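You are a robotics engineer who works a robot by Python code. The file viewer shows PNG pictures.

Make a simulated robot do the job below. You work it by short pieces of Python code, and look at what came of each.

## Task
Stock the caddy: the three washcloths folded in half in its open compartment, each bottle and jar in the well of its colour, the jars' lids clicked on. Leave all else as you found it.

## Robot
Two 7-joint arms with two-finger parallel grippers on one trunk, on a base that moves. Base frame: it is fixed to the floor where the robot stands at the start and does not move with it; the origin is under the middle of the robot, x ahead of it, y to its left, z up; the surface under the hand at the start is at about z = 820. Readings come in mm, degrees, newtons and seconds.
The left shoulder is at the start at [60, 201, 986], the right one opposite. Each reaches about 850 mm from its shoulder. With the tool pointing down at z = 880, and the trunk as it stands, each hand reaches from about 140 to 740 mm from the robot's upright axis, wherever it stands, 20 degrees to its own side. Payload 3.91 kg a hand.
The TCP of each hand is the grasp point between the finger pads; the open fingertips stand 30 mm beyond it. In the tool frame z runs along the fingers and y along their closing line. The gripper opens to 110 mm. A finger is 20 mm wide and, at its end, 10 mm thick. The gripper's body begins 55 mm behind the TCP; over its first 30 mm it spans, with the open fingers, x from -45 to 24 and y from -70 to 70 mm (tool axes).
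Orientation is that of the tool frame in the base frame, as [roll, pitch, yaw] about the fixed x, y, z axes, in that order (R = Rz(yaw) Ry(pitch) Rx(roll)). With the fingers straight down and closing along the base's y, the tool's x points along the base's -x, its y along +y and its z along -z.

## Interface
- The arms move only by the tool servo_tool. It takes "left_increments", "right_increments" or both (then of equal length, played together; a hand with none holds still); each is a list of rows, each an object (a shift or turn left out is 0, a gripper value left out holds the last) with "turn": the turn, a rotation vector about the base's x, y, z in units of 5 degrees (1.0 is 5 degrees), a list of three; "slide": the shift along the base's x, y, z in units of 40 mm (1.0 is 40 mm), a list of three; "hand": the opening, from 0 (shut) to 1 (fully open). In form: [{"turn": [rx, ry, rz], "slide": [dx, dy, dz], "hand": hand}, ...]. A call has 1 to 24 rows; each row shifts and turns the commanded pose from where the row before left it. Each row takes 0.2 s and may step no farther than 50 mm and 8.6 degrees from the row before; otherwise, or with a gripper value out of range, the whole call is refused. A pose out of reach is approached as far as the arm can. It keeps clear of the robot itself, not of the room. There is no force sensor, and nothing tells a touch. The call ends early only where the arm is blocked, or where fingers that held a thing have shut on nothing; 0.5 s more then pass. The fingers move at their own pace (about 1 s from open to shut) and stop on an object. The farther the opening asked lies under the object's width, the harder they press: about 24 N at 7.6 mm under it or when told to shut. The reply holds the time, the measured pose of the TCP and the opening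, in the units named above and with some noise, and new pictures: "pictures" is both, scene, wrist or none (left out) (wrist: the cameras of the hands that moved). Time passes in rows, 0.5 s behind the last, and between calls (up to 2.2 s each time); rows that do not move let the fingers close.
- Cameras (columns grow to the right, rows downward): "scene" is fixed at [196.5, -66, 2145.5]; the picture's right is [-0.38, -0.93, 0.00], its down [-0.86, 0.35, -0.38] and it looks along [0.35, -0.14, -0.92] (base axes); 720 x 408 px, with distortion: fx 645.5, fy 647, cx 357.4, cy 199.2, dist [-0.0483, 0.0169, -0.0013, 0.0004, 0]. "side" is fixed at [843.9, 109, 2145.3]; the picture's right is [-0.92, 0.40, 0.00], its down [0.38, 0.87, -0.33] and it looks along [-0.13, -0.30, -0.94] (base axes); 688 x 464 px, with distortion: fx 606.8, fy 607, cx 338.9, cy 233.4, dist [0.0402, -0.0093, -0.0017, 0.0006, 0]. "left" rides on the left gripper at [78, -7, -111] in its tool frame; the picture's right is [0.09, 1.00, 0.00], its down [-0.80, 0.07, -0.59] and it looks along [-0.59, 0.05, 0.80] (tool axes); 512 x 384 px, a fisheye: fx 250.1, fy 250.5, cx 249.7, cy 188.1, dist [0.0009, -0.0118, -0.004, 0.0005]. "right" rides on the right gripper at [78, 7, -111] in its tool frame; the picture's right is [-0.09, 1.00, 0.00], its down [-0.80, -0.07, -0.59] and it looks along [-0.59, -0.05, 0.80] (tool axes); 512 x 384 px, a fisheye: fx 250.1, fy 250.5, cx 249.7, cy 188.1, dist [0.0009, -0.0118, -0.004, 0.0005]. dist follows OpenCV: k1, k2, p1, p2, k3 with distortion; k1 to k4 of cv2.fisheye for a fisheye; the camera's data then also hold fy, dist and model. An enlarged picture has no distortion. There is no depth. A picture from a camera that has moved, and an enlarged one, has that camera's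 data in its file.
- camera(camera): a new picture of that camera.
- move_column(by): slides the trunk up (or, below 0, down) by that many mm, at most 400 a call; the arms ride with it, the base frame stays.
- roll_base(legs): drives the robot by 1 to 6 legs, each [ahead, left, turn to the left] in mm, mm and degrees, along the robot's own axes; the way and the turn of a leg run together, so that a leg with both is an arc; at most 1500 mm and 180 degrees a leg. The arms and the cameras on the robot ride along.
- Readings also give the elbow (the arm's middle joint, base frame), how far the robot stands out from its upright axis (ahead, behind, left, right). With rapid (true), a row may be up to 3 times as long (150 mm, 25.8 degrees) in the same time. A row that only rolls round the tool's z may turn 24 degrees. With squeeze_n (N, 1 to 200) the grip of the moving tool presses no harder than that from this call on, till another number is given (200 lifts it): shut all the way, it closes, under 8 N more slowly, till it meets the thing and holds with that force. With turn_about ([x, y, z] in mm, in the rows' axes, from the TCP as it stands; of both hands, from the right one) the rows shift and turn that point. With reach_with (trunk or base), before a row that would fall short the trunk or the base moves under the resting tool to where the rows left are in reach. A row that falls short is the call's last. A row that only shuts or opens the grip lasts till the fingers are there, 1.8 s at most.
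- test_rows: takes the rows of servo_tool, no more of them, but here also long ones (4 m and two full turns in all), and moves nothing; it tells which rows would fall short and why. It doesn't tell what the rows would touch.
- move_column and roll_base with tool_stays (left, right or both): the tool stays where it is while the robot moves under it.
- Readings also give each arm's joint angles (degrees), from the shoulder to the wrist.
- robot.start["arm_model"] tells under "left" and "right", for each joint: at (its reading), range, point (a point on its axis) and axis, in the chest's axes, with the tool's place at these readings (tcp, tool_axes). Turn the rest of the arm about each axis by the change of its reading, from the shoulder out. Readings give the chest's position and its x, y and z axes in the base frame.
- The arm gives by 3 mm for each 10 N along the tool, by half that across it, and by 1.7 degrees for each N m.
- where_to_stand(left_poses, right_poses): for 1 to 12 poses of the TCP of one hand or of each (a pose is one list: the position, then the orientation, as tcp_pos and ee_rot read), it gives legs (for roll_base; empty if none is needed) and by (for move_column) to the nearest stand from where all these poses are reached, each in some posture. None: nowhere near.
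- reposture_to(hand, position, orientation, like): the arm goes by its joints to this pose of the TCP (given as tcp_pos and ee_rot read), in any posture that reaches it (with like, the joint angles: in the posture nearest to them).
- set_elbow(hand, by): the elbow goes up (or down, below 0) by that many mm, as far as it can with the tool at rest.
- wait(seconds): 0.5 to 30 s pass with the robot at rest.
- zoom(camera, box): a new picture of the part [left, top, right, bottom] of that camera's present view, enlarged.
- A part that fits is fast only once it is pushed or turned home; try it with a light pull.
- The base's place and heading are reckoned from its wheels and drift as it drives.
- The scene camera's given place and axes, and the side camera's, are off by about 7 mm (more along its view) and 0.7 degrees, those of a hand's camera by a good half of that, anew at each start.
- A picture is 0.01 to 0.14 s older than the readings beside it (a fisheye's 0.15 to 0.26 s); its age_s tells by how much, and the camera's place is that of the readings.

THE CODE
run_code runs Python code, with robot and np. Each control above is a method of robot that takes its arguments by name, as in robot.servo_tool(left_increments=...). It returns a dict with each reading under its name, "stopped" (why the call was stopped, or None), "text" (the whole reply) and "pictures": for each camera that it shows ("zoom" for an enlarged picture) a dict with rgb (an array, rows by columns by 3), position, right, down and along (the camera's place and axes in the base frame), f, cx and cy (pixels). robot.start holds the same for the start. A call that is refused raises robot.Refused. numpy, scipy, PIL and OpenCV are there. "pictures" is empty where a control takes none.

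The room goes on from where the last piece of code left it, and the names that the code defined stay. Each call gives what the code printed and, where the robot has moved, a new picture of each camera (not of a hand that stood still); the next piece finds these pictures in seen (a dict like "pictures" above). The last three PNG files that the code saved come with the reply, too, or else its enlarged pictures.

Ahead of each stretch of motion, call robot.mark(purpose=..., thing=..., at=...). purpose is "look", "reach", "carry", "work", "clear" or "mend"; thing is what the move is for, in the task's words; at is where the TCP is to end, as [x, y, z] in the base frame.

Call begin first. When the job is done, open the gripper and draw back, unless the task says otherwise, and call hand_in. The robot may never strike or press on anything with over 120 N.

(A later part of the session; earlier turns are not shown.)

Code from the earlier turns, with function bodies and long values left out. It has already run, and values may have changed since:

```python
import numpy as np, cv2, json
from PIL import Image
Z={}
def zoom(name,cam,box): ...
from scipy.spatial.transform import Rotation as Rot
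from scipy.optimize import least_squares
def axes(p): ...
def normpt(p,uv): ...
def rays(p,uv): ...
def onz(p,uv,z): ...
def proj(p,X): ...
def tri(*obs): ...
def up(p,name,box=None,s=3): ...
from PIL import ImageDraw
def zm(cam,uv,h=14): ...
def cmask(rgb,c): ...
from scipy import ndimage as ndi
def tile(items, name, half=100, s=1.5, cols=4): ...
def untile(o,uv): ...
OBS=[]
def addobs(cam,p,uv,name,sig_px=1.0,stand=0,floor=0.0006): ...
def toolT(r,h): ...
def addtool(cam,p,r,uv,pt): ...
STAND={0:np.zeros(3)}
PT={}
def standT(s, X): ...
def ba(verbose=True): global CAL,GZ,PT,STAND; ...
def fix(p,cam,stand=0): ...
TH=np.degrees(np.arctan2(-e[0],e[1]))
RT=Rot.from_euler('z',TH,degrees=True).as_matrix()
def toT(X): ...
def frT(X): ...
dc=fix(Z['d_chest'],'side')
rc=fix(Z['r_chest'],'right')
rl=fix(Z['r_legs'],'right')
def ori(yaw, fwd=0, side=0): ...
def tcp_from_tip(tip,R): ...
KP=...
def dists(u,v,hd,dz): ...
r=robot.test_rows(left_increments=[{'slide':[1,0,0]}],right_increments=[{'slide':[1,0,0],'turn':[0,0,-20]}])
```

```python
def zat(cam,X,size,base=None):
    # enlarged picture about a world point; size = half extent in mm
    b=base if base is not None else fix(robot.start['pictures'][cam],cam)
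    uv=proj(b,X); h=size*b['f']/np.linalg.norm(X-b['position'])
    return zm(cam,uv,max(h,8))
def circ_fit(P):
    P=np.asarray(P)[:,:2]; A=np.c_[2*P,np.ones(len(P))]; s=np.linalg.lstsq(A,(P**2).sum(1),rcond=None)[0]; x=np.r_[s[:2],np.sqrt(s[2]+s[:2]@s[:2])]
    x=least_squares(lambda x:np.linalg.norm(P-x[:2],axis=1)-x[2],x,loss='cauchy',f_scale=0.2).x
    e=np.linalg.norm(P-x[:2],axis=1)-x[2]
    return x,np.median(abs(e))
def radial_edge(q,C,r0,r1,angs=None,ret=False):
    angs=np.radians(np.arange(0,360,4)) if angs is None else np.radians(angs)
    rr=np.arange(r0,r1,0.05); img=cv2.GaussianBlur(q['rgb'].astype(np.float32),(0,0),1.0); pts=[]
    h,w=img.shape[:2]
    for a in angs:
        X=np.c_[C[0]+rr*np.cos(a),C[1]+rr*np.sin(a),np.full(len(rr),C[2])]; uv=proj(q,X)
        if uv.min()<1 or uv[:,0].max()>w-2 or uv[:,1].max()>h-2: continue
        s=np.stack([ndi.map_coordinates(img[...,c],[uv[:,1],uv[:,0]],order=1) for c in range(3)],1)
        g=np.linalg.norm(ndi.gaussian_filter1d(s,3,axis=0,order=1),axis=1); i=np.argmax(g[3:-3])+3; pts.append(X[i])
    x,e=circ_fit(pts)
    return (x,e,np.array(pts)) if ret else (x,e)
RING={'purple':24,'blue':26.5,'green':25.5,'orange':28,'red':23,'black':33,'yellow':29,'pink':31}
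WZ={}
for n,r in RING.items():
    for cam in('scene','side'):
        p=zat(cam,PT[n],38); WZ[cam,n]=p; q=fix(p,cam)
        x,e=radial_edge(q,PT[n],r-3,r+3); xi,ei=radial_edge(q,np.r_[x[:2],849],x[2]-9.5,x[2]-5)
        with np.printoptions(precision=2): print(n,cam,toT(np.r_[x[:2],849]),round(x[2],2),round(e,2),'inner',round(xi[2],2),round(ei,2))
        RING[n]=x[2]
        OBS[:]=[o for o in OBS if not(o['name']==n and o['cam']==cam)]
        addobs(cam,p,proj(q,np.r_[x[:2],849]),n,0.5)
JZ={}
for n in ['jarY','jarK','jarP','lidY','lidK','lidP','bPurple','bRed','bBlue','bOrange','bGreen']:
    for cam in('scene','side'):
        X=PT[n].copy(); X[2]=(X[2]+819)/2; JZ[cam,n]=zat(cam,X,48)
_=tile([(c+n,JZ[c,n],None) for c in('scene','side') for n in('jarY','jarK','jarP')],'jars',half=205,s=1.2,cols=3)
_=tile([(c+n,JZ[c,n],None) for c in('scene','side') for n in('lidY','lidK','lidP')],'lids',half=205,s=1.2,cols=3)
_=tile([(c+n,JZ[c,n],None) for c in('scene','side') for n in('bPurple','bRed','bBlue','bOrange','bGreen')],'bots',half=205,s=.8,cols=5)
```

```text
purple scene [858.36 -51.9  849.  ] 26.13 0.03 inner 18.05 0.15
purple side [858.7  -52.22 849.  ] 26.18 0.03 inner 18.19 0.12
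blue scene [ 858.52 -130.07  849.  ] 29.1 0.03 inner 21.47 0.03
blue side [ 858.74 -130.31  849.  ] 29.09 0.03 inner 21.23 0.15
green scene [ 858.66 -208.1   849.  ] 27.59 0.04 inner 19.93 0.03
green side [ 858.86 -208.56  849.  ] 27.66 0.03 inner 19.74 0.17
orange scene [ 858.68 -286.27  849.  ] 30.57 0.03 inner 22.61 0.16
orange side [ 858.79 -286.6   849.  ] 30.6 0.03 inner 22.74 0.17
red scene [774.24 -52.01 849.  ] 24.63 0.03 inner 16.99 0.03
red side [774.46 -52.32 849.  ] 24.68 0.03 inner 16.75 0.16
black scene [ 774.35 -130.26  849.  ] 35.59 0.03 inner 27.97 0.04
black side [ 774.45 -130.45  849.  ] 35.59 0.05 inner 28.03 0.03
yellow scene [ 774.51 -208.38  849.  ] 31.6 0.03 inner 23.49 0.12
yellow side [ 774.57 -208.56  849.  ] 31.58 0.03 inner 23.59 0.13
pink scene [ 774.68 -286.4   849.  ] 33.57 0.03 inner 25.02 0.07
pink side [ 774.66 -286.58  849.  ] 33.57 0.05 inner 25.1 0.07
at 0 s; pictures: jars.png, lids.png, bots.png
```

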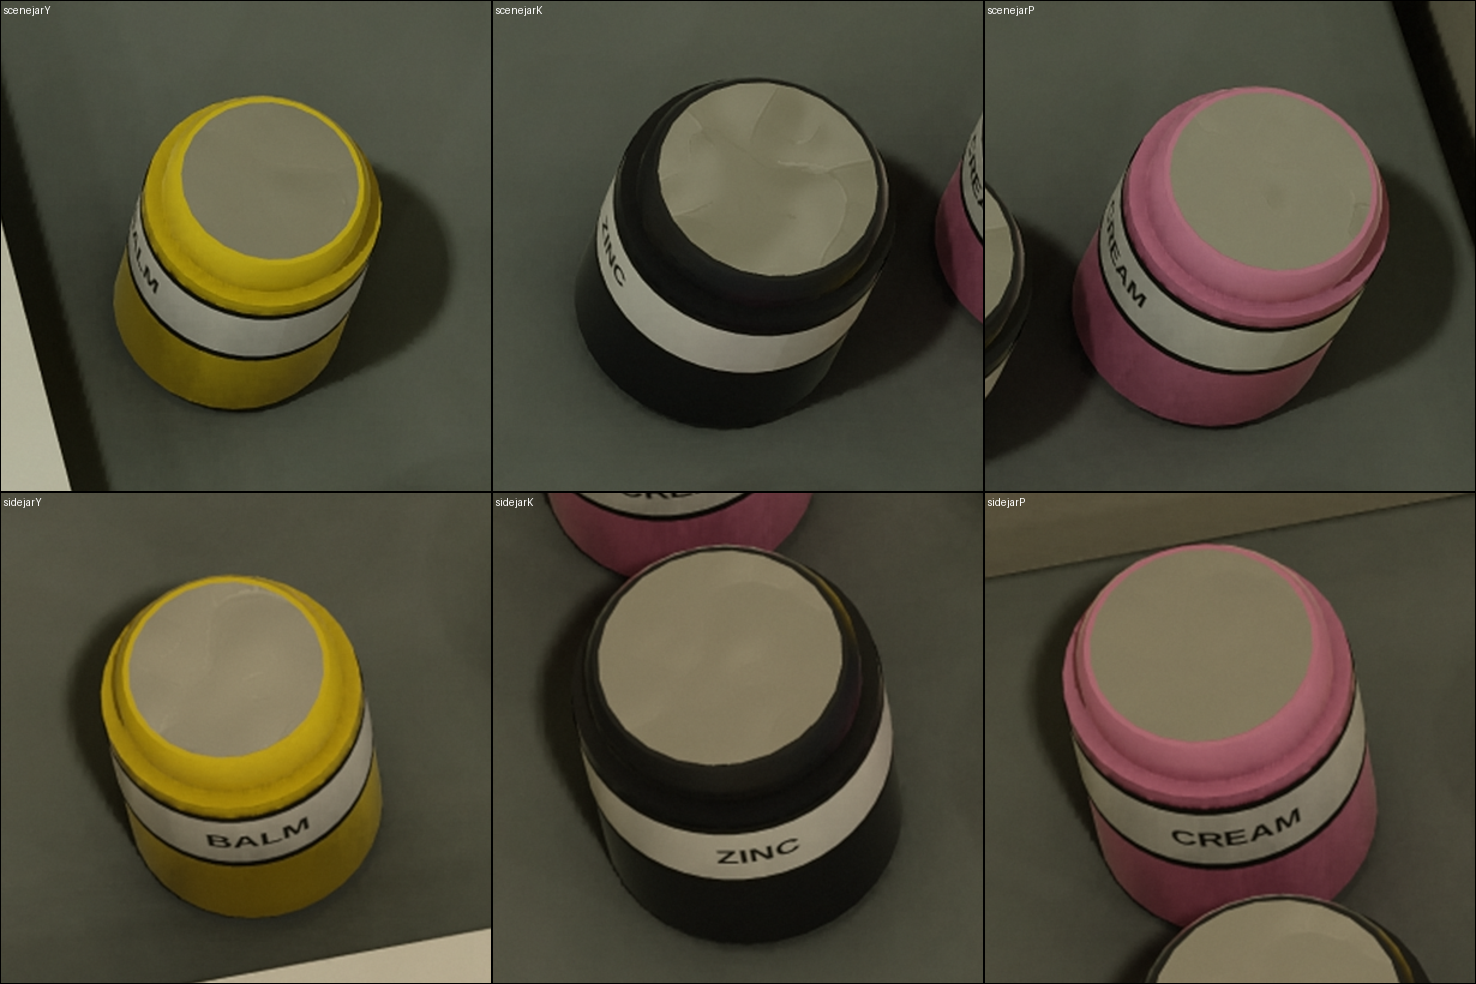

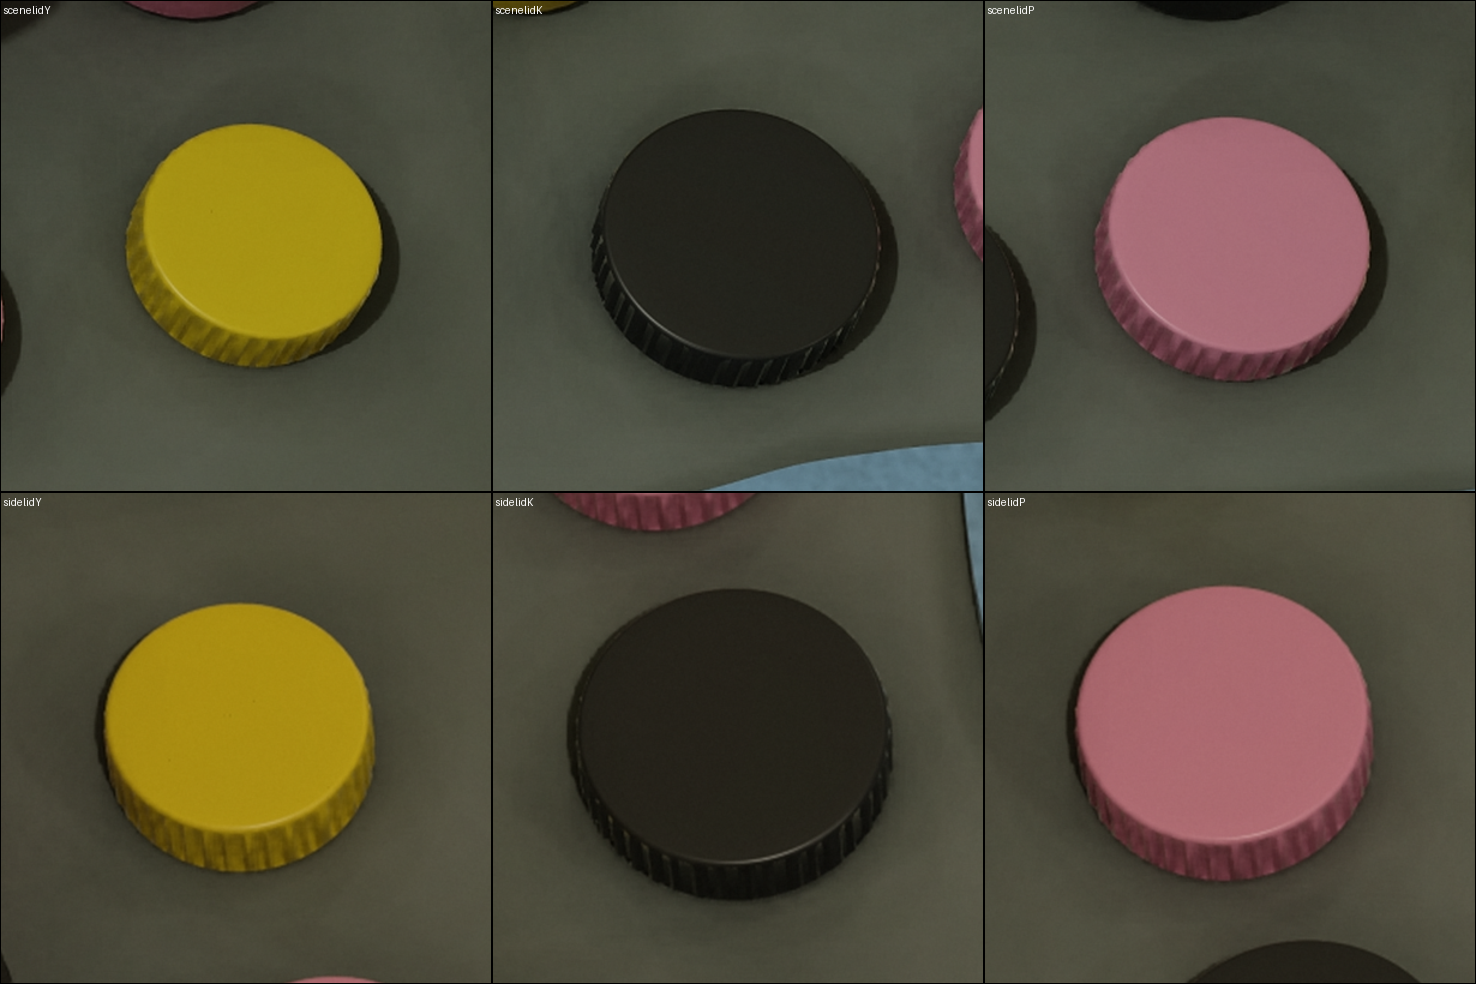

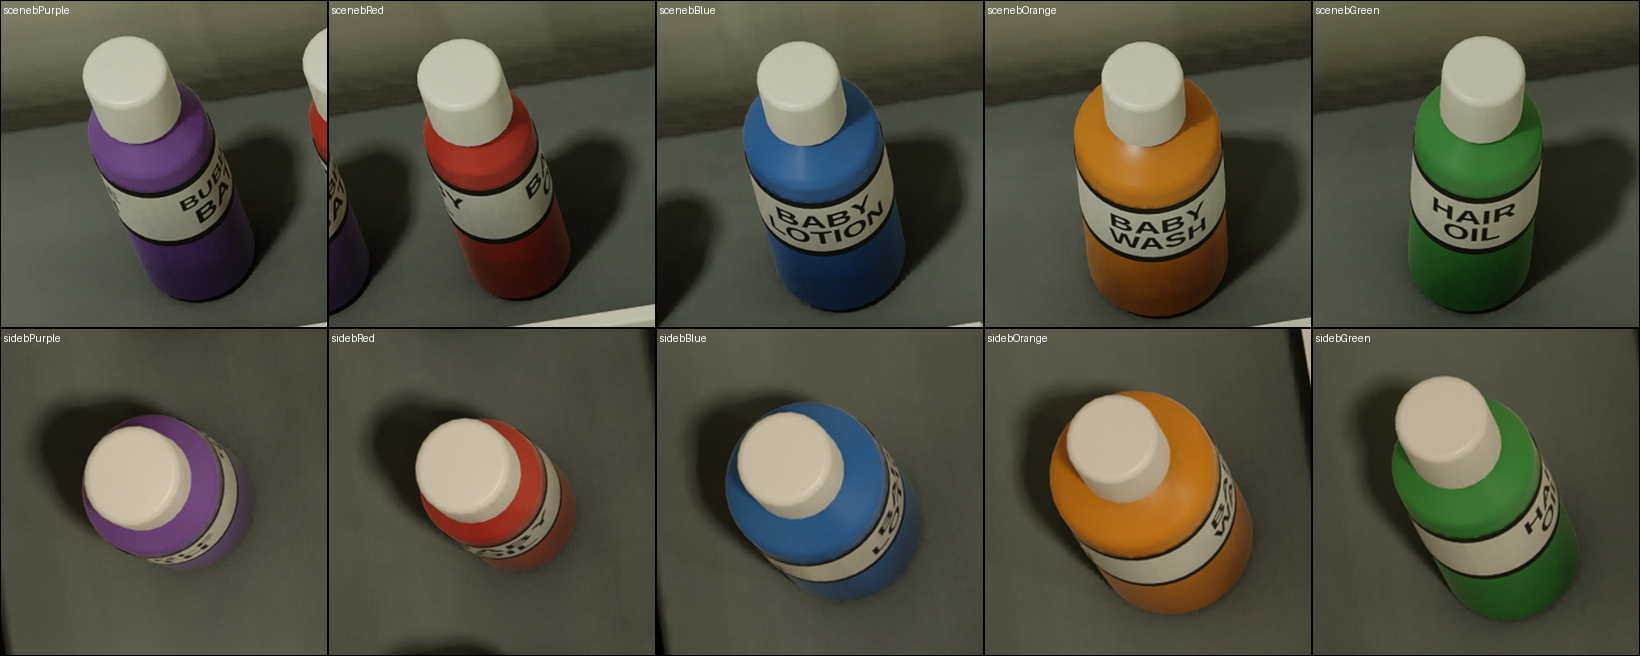

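```python
def circle3(C,r,n=72):
    a=np.linspace(0,2*np.pi,n); return np.c_[C[0]+r*np.cos(a),C[1]+r*np.sin(a),np.full(n,C[2])]
def overlay(q,circles,col=(0,255,255)):
    im=np.ascontiguousarray(q['rgb'].copy())
    for C,r in circles:
        uv=proj(q,circle3(C,r)); 
        for p_ in uv: cv2.circle(im,(int(round(p_[0]*16)),int(round(p_[1]*16))),12,col,-1,cv2.LINE_AA,4)
    o=dict(q); o['rgb']=im; return o
TOPR={'jarY':16.5,'jarK':20.5,'jarP':19}
for n,r in TOPR.items():
    ob=[]
    for cam in('scene','side'):
        p=JZ[cam,n]; q=fix(p,cam); x,e=radial_edge(q,PT[n],r-1.5,r+1.2); x,e=radial_edge(q,np.r_[x[:2],PT[n][2]],x[2]-1.2,x[2]+.8)
        uv=proj(q,np.r_[x[:2],PT[n][2]]); ob.append((q,uv)); TOPR[n]=x[2]
        OBS[:]=[o for o in OBS if not(o['name']==n and o['cam']==cam)]; addobs(cam,p,uv,n,0.7)
        print(n,cam,round(x[2],2),round(e,2),end='; ')
    X,e=tri(*ob); print(toT(X),e); PT[n]=X
SD=ba()
def silh_fit(n,r0,zs):
    pass
JAR={'jarY':21,'jarK':25,'jarP':23}
it=[]
for cam in('scene','side'):
    for n in JAR:
        C=PT[n]; q=fix(JZ[cam,n],cam)
        it.append((n,overlay(q,[(C,TOPR[n]),(np.r_[C[:2],C[2]-10],JAR[n]),(np.r_[C[:2],819],JAR[n])]),None))
_=tile(it,'jars',half=205,s=1.2,cols=3)
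LID={'lidY':22.5,'lidK':26.5,'lidP':24.5}
it=[]
for cam in('scene','side'):
    for n in LID:
        C=PT[n]; q=fix(JZ[cam,n],cam)
        it.append((n,overlay(q,[(np.r_[C[:2],831],LID[n]),(np.r_[C[:2],819],LID[n])]),None))
_=tile(it,'lids',half=205,s=1.2,cols=3)
BOT={'bPurple':15.5,'bRed':14,'bBlue':18.5,'bOrange':20,'bGreen':17}
it=[]
for cam in('scene','side'):
    for n in BOT:
        C=PT[n]; q=fix(JZ[cam,n],cam)
        it.append((n,overlay(q,[(np.r_[C[:2],923],10.5),(np.r_[C[:2],903],11),(np.r_[C[:2],893],BOT[n]),(np.r_[C[:2],819],BOT[n])]),None))
_=tile(it,'bots',half=205,s=.8,cols=5)
```

```text
jarY scene 16.45 0.04; jarY side 16.49 0.05; [ 823.4 -382.3  871.5] [0.1, 0.1]
jarK scene 20.43 0.04; jarK side 20.47 0.05; [ 820.3 -489.8  871.7] [0.2, 0.2]
jarP scene 18.94 0.16; jarP side 18.91 0.18; [ 821.6 -560.9  871.7] [0.1, 0.1]
cost 16.030276427420365 fing [-0.44  0.14 -0.09]
scene [ 0.67  2.29 -6.6  -0.14  0.91  0.01] [3.15 3.79 2.13 0.16 0.13 0.09]
side [-2.14 -1.82 -0.89 -0.12  0.13 -0.08] [3.63 2.62 2.46 0.1  0.14 0.1 ]
left [-2.39  0.49  3.7   0.04 -0.17 -0.07] [0.39 0.63 0.96 0.2  0.12 0.08]
right [ 4.72 -3.53  5.9   0.11 -0.01 -0.04] [0.31 0.63 0.96 0.21 0.09 0.08]
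{'clothtop': (np.float64(822.7), np.float64(1.2)), 'deck': (np.float64(849.0), np.float64(1.4)), 'rim': (np.float64(865.1), np.float64(1.9))} {0: array([0., 0., 0.])}
[('scene', 'cG_FL', np.float64(0.5), np.float64(1.2)), ('side', 'cG_FL', np.float64(0.4), np.float64(1.1)), ('side', 'comp_FL', np.float64(0.8), np.float64(1.0)), ('scene', 'comp_FL', np.float64(0.7), np.float64(0.9)), ('side', 'bGreen', np.float64(0.7), np.float64(0.8)), ('side', 'bRed', np.float64(0.6), np.float64(0.7)), ('scene', 'bGreen', np.float64(0.5), np.float64(0.7)), ('side', 'bBlue', np.float64(0.6), np.float64(0.7))]
at 0 s; pictures: jars.png, lids.png, bots.png
```

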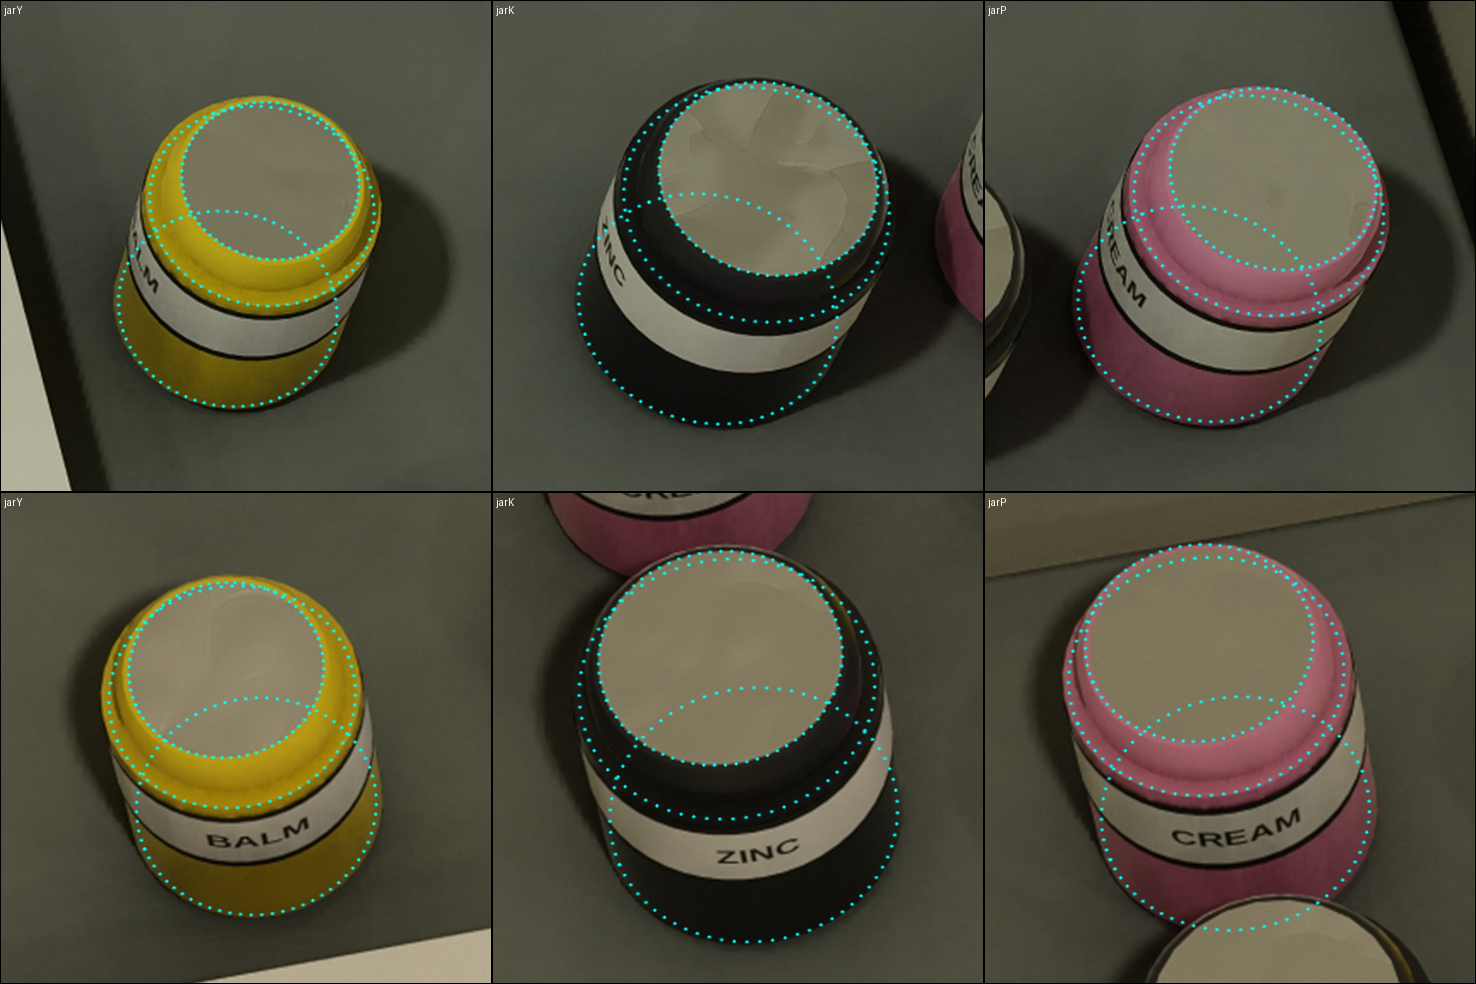

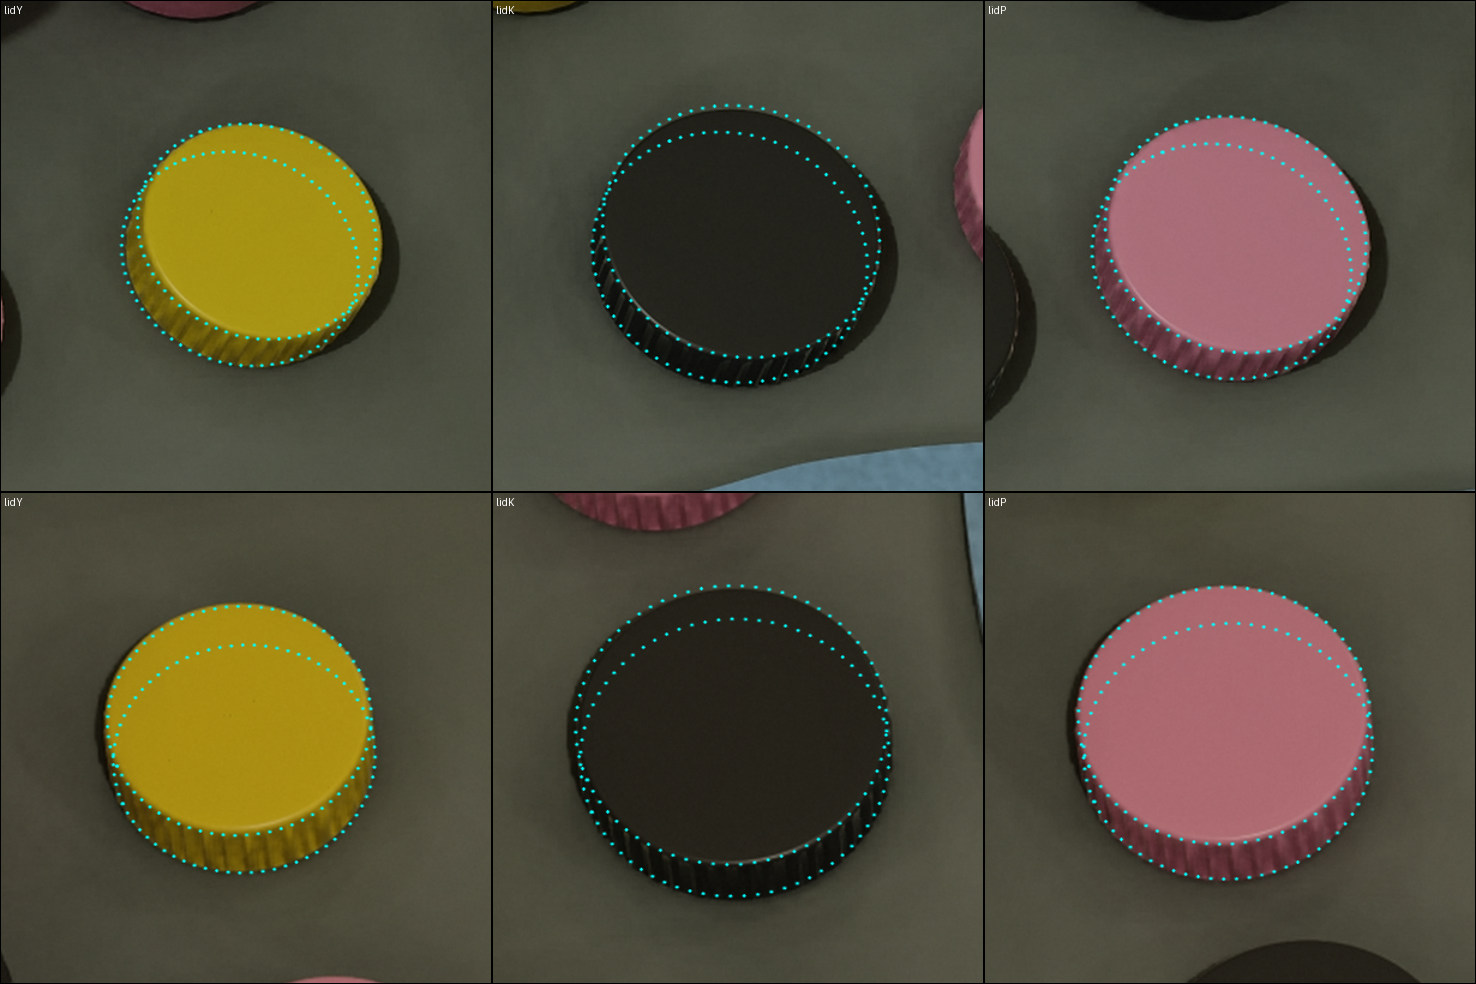

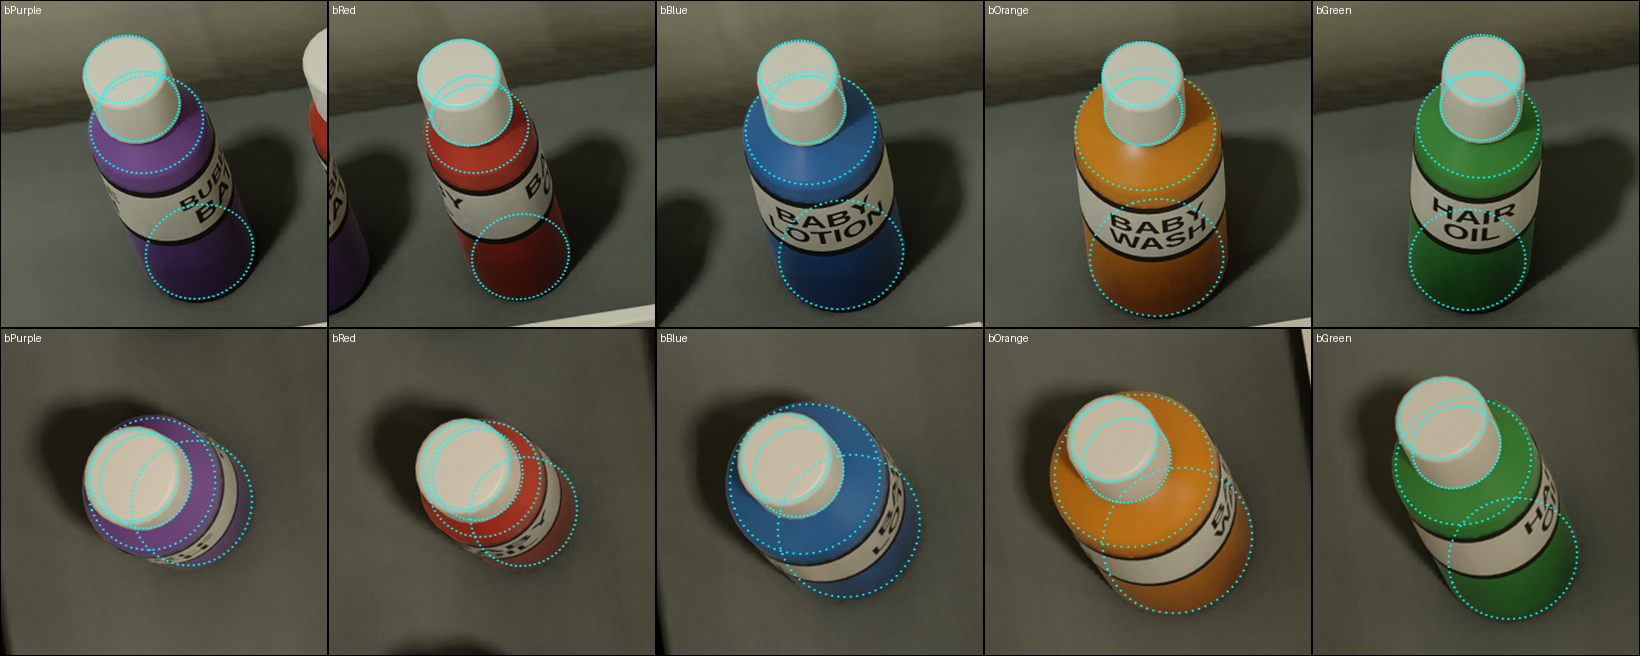

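```python
JAR={'jarY':22,'jarK':26,'jarP':24}; BOT={'bPurple':16.5,'bRed':15,'bBlue':19.5,'bOrange':21,'bGreen':18}
tgt=frT([218,-85,0])[:2]-np.array([0.6,-1.2]); dth=TH+4-0.1
leg=Rot.from_euler('z',-dth/2-0.1,degrees=True).as_matrix()[:2,:2]@tgt
robot.mark(purpose='reach',thing='washcloths',at=[477,-6,1139])
r=robot.move_column(by=130); print(r['stopped'],r['chest position'])
robot.mark(purpose='reach',thing='washcloths',at=[670,-200,1139])
r=robot.roll_base(legs=[[float(leg[0]),float(leg[1]),float(dth)]]); print(r['text']); LAST=r
```

```text
None [1.7, -1.1, 1115.7]
time_s: 4.2
left_tcp_pos: [667.6, -198.1, 1138.2]
left_ee_rot: [179.9, -0.2, 172.3]
left_width: 110.0
left_joint angles: [-37.6, 38.5, -7.2, 74.5, -12.8, 78.2, 35.4]
left_elbow: [443.0, 12.0, 1408.0]
right_tcp_pos: [442.0, -579.5, 1148.7]
right_ee_rot: [179.8, -0.3, 172.1]
right_width: 110.0
right_joint angles: [18.6, -6.6, -6.3, 103.6, -19.5, 75.2, -21.0]
right_elbow: [177.0, -433.0, 1436.0]
trunk travel left (down, up): [-560.0, 30.0]
robot x, y, heading: [195.5, -123.8, -7.6]
stands out: [530.0, 290.0, 300.0, 480.0]
chest position: [196.7, -129.0, 1115.7]
chest axes: [[0.9908, -0.1351, -0.0018], [0.1351, 0.9908, 0.0012], [0.0016, -0.0014, 1.0]]
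at 4 s; pictures: scene, right, left, side
```

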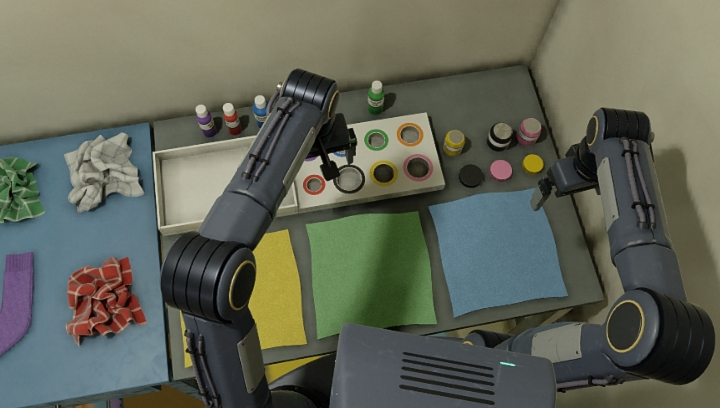

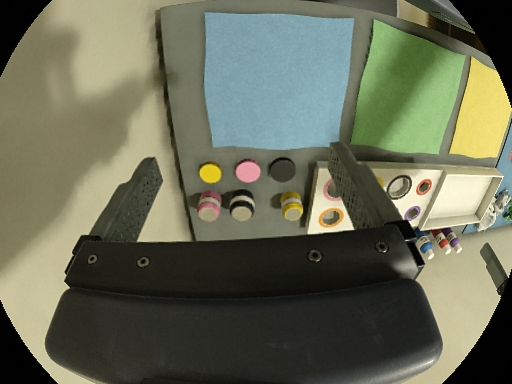

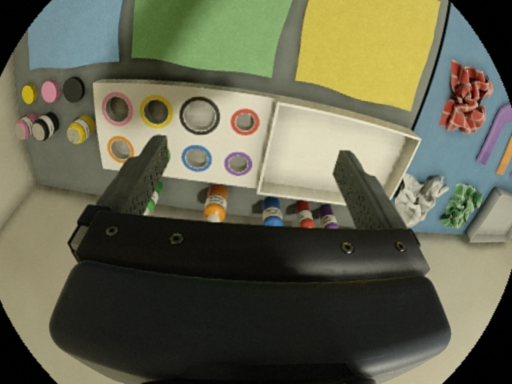

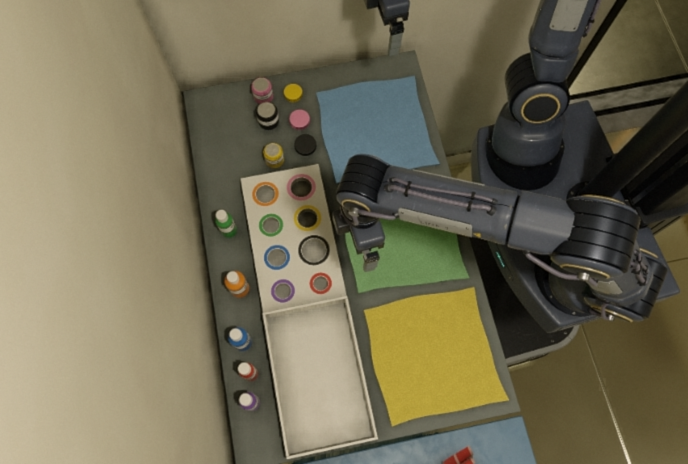

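```python
STAND[1]=np.zeros(3)
def cur(cam): return robot.camera(camera=cam)['pictures'][cam]
def zat2(cam,X,size,base):
    b=fix(base,cam,1); uv=proj(b,X)
    ext=proj(b,np.array([X+np.array(d)*size for d in[(1,0,0),(-1,0,0),(0,1,0),(0,-1,0)]])); h=max(np.abs(ext-uv).max(),8)
    H,W=base['rgb'].shape[:2]
    box=[max(0,int(uv[0]-h)),max(0,int(uv[1]-h)),min(W,int(uv[0]+h)),min(H,int(uv[1]+h))]
    return robot.zoom(camera=cam,box=box)['pictures']['zoom']
L1,R1=seen['left'],seen['right']
for cam,p,pts in(('left',L1,{'pink':(117,108),'yellow':(155,111),'black':(199,115),'red':(245,122),'blue':(196,158),'purple':(238,164)}),('right',R1,{'orange':(331,217),'black':(399,187),'red':(423,186)})):
    for n,uv in pts.items(): print(cam,n,onz(fix(p,cam),uv,849)-PT[n])
```

```text
left pink [-3.3  1.  -0. ]
left yellow [-2.8 -1.5 -0. ]
left black [-3.1 -0.7 -0. ]
left red [-1.2 -0.5 -0. ]
left blue [-2.7 -1.2 -0. ]
left purple [-1.5 -0.7  0. ]
right orange [-4.7 -1.5 -0. ]
right black [-2.4 -2.3 -0. ]
right red [-4.8 -5.  -0. ]
at 4 s; pictures: none, as the robot has not moved
```

```python
STAND[1]=np.array([2.7,1.0,0])
def ringobs(cam,base,names,add=True,tol=3):
    out=[]
    for n in names:
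        p=zat2(cam,PT[n],RING[n]+6,base); q=fix(p,cam,1)
        x,e,pts=radial_edge(q,PT[n],RING[n]-tol,RING[n]+tol,ret=True)
        x,e,pts=radial_edge(q,np.r_[x[:2],PT[n][2]],x[2]-1.2,x[2]+1.2,ret=True)
        with np.printoptions(precision=2): print(cam,n,toT(np.r_[x[:2]-PT[n][:2],0])[:2],round(x[2]-RING[n],2),round(e,2),len(pts))
        C=np.r_[x[:2],PT[n][2]]
        if add and e<0.15: addobs(cam,p,proj(q,C),n,0.7,stand=1,floor=0.001)
        out.append((cam+n,overlay(q,[(C,x[2])]),None))
    return out
it=ringobs('left',L1,['pink','yellow','black','red','blue','purple'])+ringobs('right',R1,['orange','black','red'])
_=tile(it,'rings',half=256,s=.6,cols=5)
def cornertiles(cam,base,names,name='corners',half=64):
    it=[];ps=[]
    for n in names:
        p=zat2(cam,PT[n],8,base); it.append((cam+' '+n,p,proj(fix(p,cam,1),PT[n]))); ps.append((cam,p,n))
    return it,ps
i1,p1=cornertiles('left',L1,['cB_FR','cB_FL','cG_FR','cG_FL','cY_FR','cY_FL']); i2,p2=cornertiles('right',R1,['cB_NR','cB_NL','cB_FR','cB_FL','cG_NR','cG_NL','cG_FL','cY_NR','cY_FR','cY_FL'])
org=tile(i1+i2,'corners',half=64,s=2); PS=p1+p2
```

```text
left pink [1.99 1.13] 0.04 0.05 90
left yellow [2.02 1.29] 0.01 0.05 90
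left black [2.07 1.32] -0.02 0.05 90
left red [2.03 1.27] -0.08 0.04 90
left blue [1.7  1.27] -0.06 0.04 90
left purple [1.69 1.21] -0.13 0.04 90
right orange [1.96 0.47] -0.09 0.05 90
right black [2.79 0.83] -0.04 0.07 90
right red [2.98 0.83] -0.06 0.04 90
at 4 s; pictures: rings.png, corners.png
```

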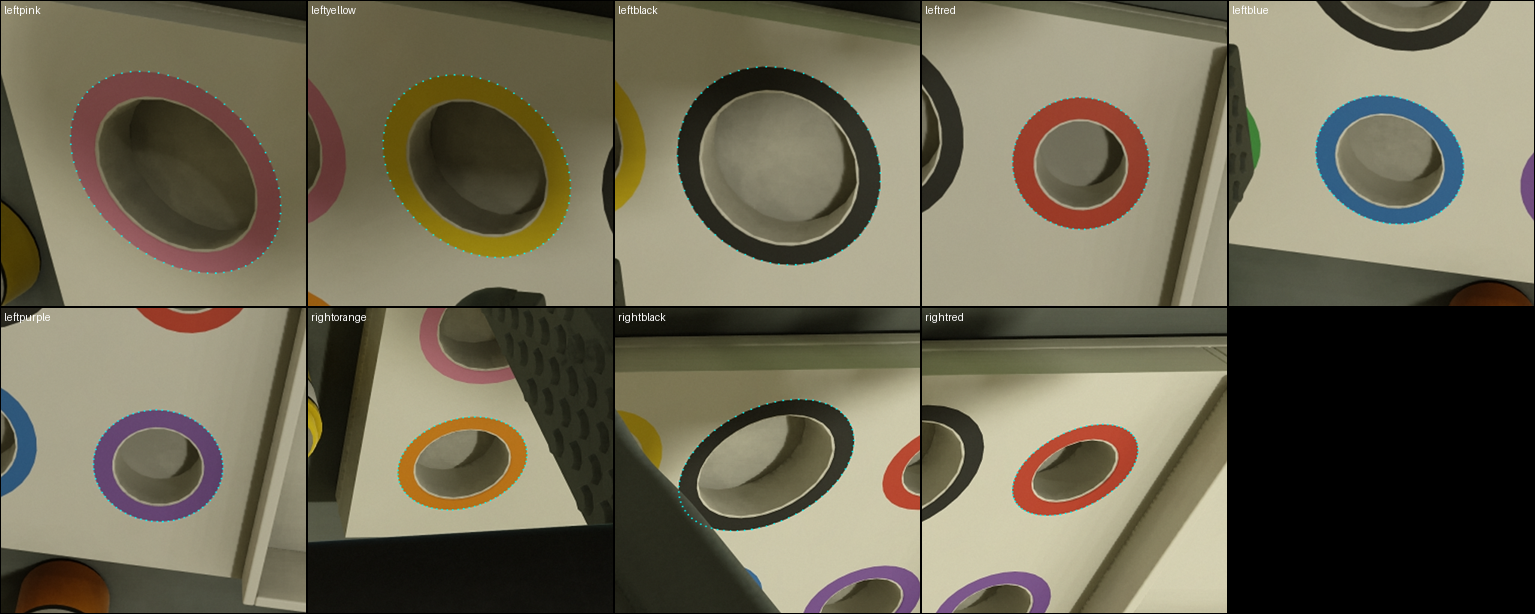

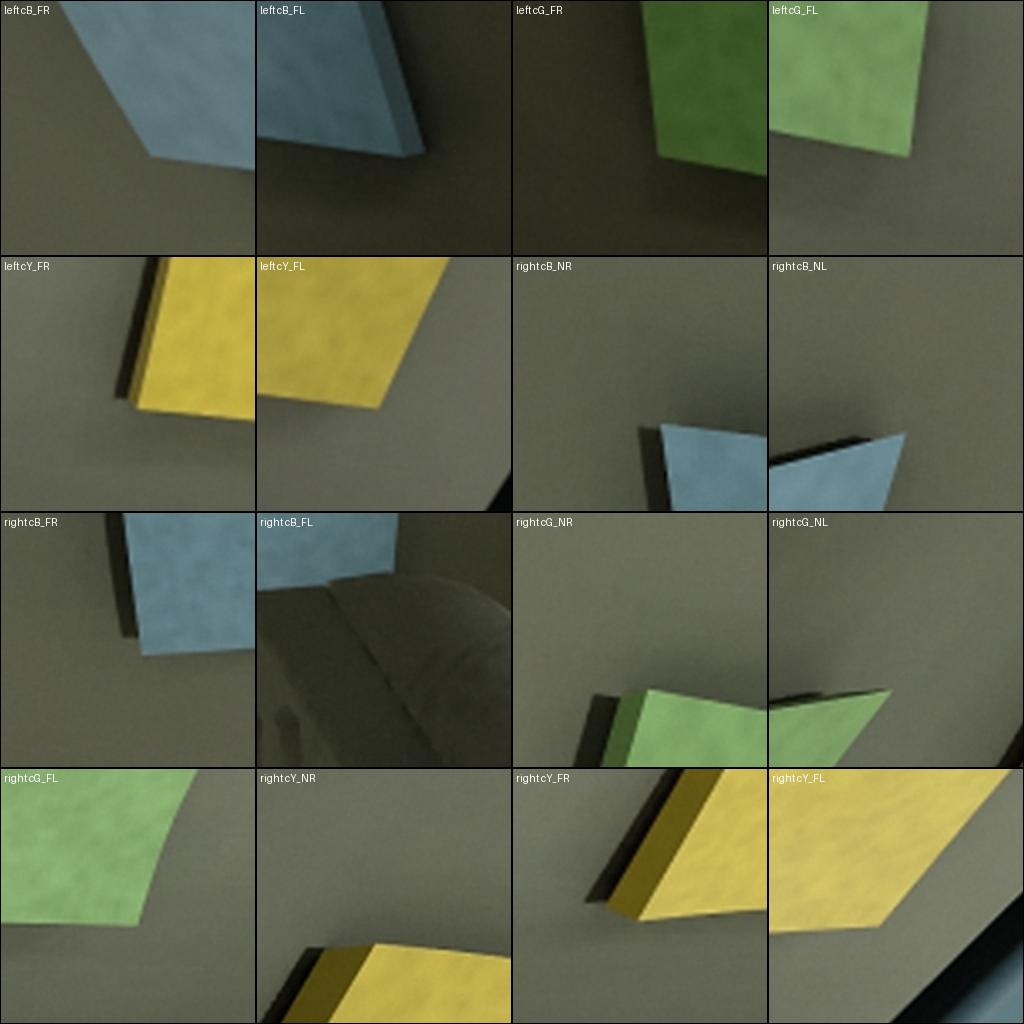

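```python
uvs=[(151,156),(403,157),(658,156),(909,157),(137,409),(379,409),(660,423),(907,432),(141,656),None,(648,688),(893,689),(137,926),(376,943),(638,920),(880,927)]
for (cam,p,n),o,uv in zip(PS,org,uvs):
    if uv: addobs(cam,p,untile(o,uv),n,1.0,stand=1,floor=0.001)
SD=ba()
e=PT['comp_FL']-PT['cad_FR']+PT['comp_NL']-PT['cad_NR']; print(np.degrees(np.arctan2(-e[0],e[1])),TH)
for n in PT: print(n,toT(PT[n]),end='; ')
# plan view from the side camera
def ortho(q,u0,u1,v0,v1,z,s=2):
    us=np.arange(u1,u0,-1/s); vs=np.arange(v1,v0,-1/s); V,U=np.meshgrid(vs,us)
    uv=proj(q,frT(np.c_[U.ravel(),V.ravel(),np.full(U.size,z)])).astype(np.float32).reshape(U.shape+(2,))
    return cv2.remap(q['rgb'],uv[...,0],uv[...,1],cv2.INTER_LINEAR),us,vs
def gridded(im,us,vs,step=50):
    im=Image.fromarray(im); d=ImageDraw.Draw(im)
    for u in np.arange(np.ceil(us[-1]/step)*step,us[0],step):
        y=np.argmin(abs(us-u)); d.line([0,y,12,y],fill=(255,0,0)); d.text((14,y-5),str(int(u)),fill=(255,0,0))
    for v in np.arange(np.ceil(vs[-1]/step)*step,vs[0],step):
        x=np.argmin(abs(vs-v)); d.line([x,0,x,12],fill=(255,0,0)); d.text((x+2,12),str(int(v)),fill=(255,0,0))
    return im
ps=fix(zm('scene',(370,270),205),'scene') if False else None
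pz=fix(robot.zoom(camera='scene',box=[160,170,580,380])['pictures']['zoom'],'scene')
im,us,vs=ortho(fix(R1,'right',1),400,740,-600,300,822.6,1.5); gridded(im,us,vs).save('ortho.png')
```

```text
cost 19.942910949024075 fing [-0.43  0.15 -0.09]
scene [-0.63  0.74 -6.81 -0.2   0.96  0.03] [2.88 3.5  1.5  0.14 0.12 0.08]
side [-2.68 -1.11 -1.12 -0.09  0.14 -0.06] [3.26 2.37 1.76 0.09 0.13 0.08]
left [-2.42  0.01  3.7  -0.13 -0.17 -0.03] [0.3  0.47 0.95 0.14 0.09 0.06]
right [ 4.73 -3.52  5.8   0.11 -0.01 -0.06] [0.24 0.43 0.95 0.12 0.06 0.06]
{'clothtop': (np.float64(822.6), np.float64(1.1)), 'deck': (np.float64(848.5), np.float64(1.2)), 'rim': (np.float64(864.9), np.float64(1.8))} {0: array([0., 0., 0.]), 1: array([-0.54, -0.57,  0.06])}
[('right', 'cG_FL', np.float64(0.7), np.float64(0.9)), ('side', 'comp_FL', np.float64(0.8), np.float64(0.9)), ('side', 'bGreen', np.float64(0.7), np.float64(0.8)), ('side', 'cG_FL', np.float64(0.3), np.float64(0.8)), ('scene', 'comp_FL', np.float64(0.7), np.float64(0.8)), ('side', 'bRed', np.float64(0.7), np.float64(0.8)), ('side', 'bBlue', np.float64(0.6), np.float64(0.7)), ('scene', 'bGreen', np.float64(0.6), np.float64(0.7))]
-11.98672749654859 -11.975647906801763
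bBlue [964.7  35.2 923.6]; bGreen [ 957.1 -225.6  923. ]; bOrange [953.3 -83.8 924.2]; bPurple [964.2 165.2 923.1]; bRed [957.3 105.9 924.4]; black [ 774.7 -130.4  848.5]; blue [ 859.  -130.2  848.5]; cB_FL [ 690.2 -293.2  822.4]; cB_FR [ 690.9 -543.2  822.4]; cB_NL [ 437.2 -291.1  822.4]; cB_NR [ 437.9 -540.9  822.3]; cG_FL [695.6 -19.7 824.3]; cG_FR [ 683.6 -268.9  822.4]; cG_NL [443.8  -4.  823. ]; cG_NR [ 431.6 -253.5  822.2]; cY_FL [687.2 270.3 822.2]; cY_FR [692.3  20.3 822.8]; cY_NL [434.4 268.1 822.8]; cY_NR [439.1  17.8 822.5]; cad_FR [ 908.5 -336.3  848.5]; cad_NR [ 725.3 -336.1  848.5]; comp_FL [909.  288.2 864.9]; comp_FR [908.7  -8.9 864.9]; comp_NL [725.1 288.5 864.9]; comp_NR [724.7  -8.4 864.9]; green [ 859.1 -208.4  848.5]; jarK [ 820.6 -490.1  871.1]; jarP [ 821.9 -561.3  871.1]; jarY [ 823.7 -382.5  871. ]; lidK [ 744.5 -405.   829.7]; lidP [ 745.1 -474.9  830.7]; lidY [ 747.4 -551.5  830.4]; orange [ 859.  -286.6  848.5]; pink [ 774.9 -286.6  848.5]; purple [858.9 -52.1 848.5]; red [774.7 -52.1 848.5]; yellow [ 774.9 -208.5  848.5];
at 4 s; pictures: ortho.png
```

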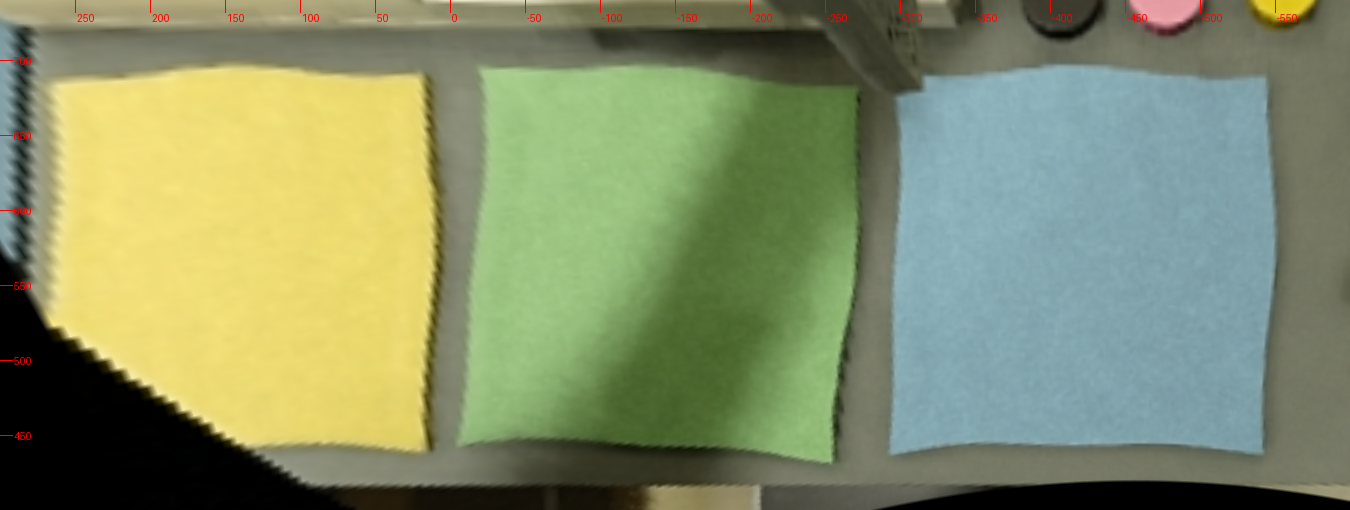

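```python
from scipy.interpolate import PchipInterpolator
from scipy.spatial.transform import Slerp
def Ts():
    s=STAND[1]; return Rot.from_euler('z',s[2],degrees=True).as_matrix(),np.r_[s[:2],0]
def told2T(p,R):
    Rz,t=Ts(); return toT(Rz@np.asarray(p)+t),RT.T@Rz@R
def T2told(p,R):
    Rz,t=Ts(); return Rz.T@(frT(p)-t),Rz.T@RT@R
def pose(h,r=None): return told2T(*toolT(r or LAST,h))
OPEN={'left':110.,'right':110.}
def build(W,vmax=42,wmax=7.5,start=None,ease=True,n=None):
    # W: {hand:[(tcp,R,opening),...]} in the table frame -> rows per hand
    P={};K=len(next(iter(W.values())))
    for h,w in W.items():
        p0,R0=(start or {}).get(h) or pose(h); L=[(p0,R0,OPEN[h])]
        for p,R,o in w: L.append((np.array(p,float),L[-1][1] if R is None else R,L[-1][2] if o is None else o))
        P[h]=L
    vm=np.broadcast_to(vmax,(K,))
    cost=[max(max(np.linalg.norm(L[i+1][0]-L[i][0])/vm[i],np.degrees(Rot.from_matrix(L[i+1][1]@L[i][1].T).magnitude())/wmax,abs(L[i+1][2]-L[i][2])/25,0.3) for L in P.values()) for i in range(K)]
    s=np.r_[0,np.cumsum(cost)]
    N=n or max(1,int(np.ceil(s[-1]+(1.0 if ease and s[-1]>1.5 else 0))))
    while True:
        w=np.ones(N)
        if ease and N>=3: w[0]=.55; w[-1]=.45
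        ss=np.clip(np.r_[0,np.cumsum(w)]/w.sum()*s[-1],0,s[-1]); out={};ok=True;paths={}
        for h,L in P.items():
            pos=PchipInterpolator(s,np.array([l[0] for l in L]))(ss); Rs=Slerp(s,Rot.from_matrix(np.array([l[1] for l in L])))(ss).as_matrix(); op=np.interp(ss,s,[l[2] for l in L])
            tt=[T2told(p,R) for p,R in zip(pos,Rs)]; rows=[]; paths[h]=(pos,Rs,op)
            for i in range(N):
                d=tt[i+1][0]-tt[i][0]; rv=np.degrees(Rot.from_matrix(tt[i+1][1]@tt[i][1].T).as_rotvec())
                if np.linalg.norm(d)>49.5 or np.linalg.norm(rv)>8.5: ok=False
                rows.append({'slide':(d/40).tolist(),'turn':(rv/5).tolist(),'hand':float(np.clip(op[i+1]/110,0,1))})
            out[h]=rows
        if ok: return out,paths
        N+=1
def show(r=None):
    r=r or LAST
    for h in('left','right'):
        p,R=pose(h,r); print(h,'tcp',p,'tip',p+30*R[:,2],'z-axis',np.degrees(np.arcsin(R[:2,2])),'yaw',round(np.degrees(np.arctan2(R[1,0],R[0,0])),1),'w',r[h+'_width'],'elbow',toT(r[h+'_elbow']).round(),r[h+'_joint angles'])
    print('t',r['time_s'],'chest z',r['chest position'][2],'stopped',r['stopped'])
def run(rows,**kw):
    global LAST
    N=len(next(iter(rows.values())))
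    for a in range(0,N,24):
        r=robot.servo_tool(**{h+'_increments':v[a:a+24] for h,v in rows.items()},**kw); LAST=r
        for h,v in rows.items():
            hs=[x['hand'] for x in v[a:a+24] if 'hand' in x]
            if hs: OPEN[h]=hs[-1]*110
        if r['stopped']: print('STOPPED',r['text']); raise RuntimeError(r['stopped'])
    return r
def test(rows):
    N=len(next(iter(rows.values())))
    if N>24:
        k=int(np.ceil(N/24)); rr={}
        for h,v in rows.items():
            rr[h]=[]
            for a in range(0,N,k):
                Rr=Rot.identity()
                for x in v[a:a+k]: Rr=Rot.from_rotvec(np.radians(np.array(x.get('turn',[0,0,0]))*5))*Rr
                rr[h].append({'slide':np.sum([x.get('slide',[0,0,0]) for x in v[a:a+k]],0).tolist(),'turn':(np.degrees(Rr.as_rotvec())/5).tolist()})
        rows=rr
    return robot.test_rows(**{h+'_increments':v for h,v in rows.items()})['text']
def mark(purpose,thing,p): robot.mark(purpose=purpose,thing=thing,at=[float(x) for x in T2told(p,np.eye(3))[0]])
def go(W,purpose=None,thing=None,kw={},**k):
    rows,paths=build(W,**k); t=test(rows)
    if t!='every row is in reach': print(t); raise RuntimeError('reach')
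    if purpose: mark(purpose,thing,list(W.values())[-1][-1][0])
    return run(rows,**kw)
def cloth_pinch(c,inset=21,side={}):
    g=lambda k:toT(PT[c+'_'+k])
    Lm=(g('FL')+g('NL'))/2; Rm=(g('FR')+g('NR'))/2; d=(Lm-Rm); d[2]=0; d/=np.linalg.norm(d)
    return Lm-d*(inset+1),Rm+d*(inset-7),np.degrees(np.arctan2(d[1],d[0]))
pl,pr,yw=cloth_pinch('cY'); print(pl,pr,yw)
Rw=ori(yw)
W={'left':[((*pl[:2],822.6+30+35),Rw,50)],'right':[((*pr[:2],822.6+30+35),Rw,50)]}
go(W,'reach','yellow washcloth'); show()
```

```text
[561.3 247.2 822.5] [565.4  33.  822.6] 91.1143211832992
left tcp [559.4 248.1 888.4] tip [559.2 248.  858.4] z-axis [-0.4 -0.2] yaw 91.3 w 49.0 elbow [ 418.  280. 1371.] [17.0, 31.1, -2.5, 120.3, -40.1, 28.0, -76.3]
right tcp [565.   34.1 888.7] tip [565.   34.  858.7] z-axis [ 0.  -0.3] yaw 91.2 w 49.0 elbow [ 497. -139. 1345.] [-42.5, 59.4, -0.2, 100.5, -25.1, 36.7, 157.8]
t 8.8 chest z 1116.2 stopped None
at 9 s; pictures: scene, right, left, side
```

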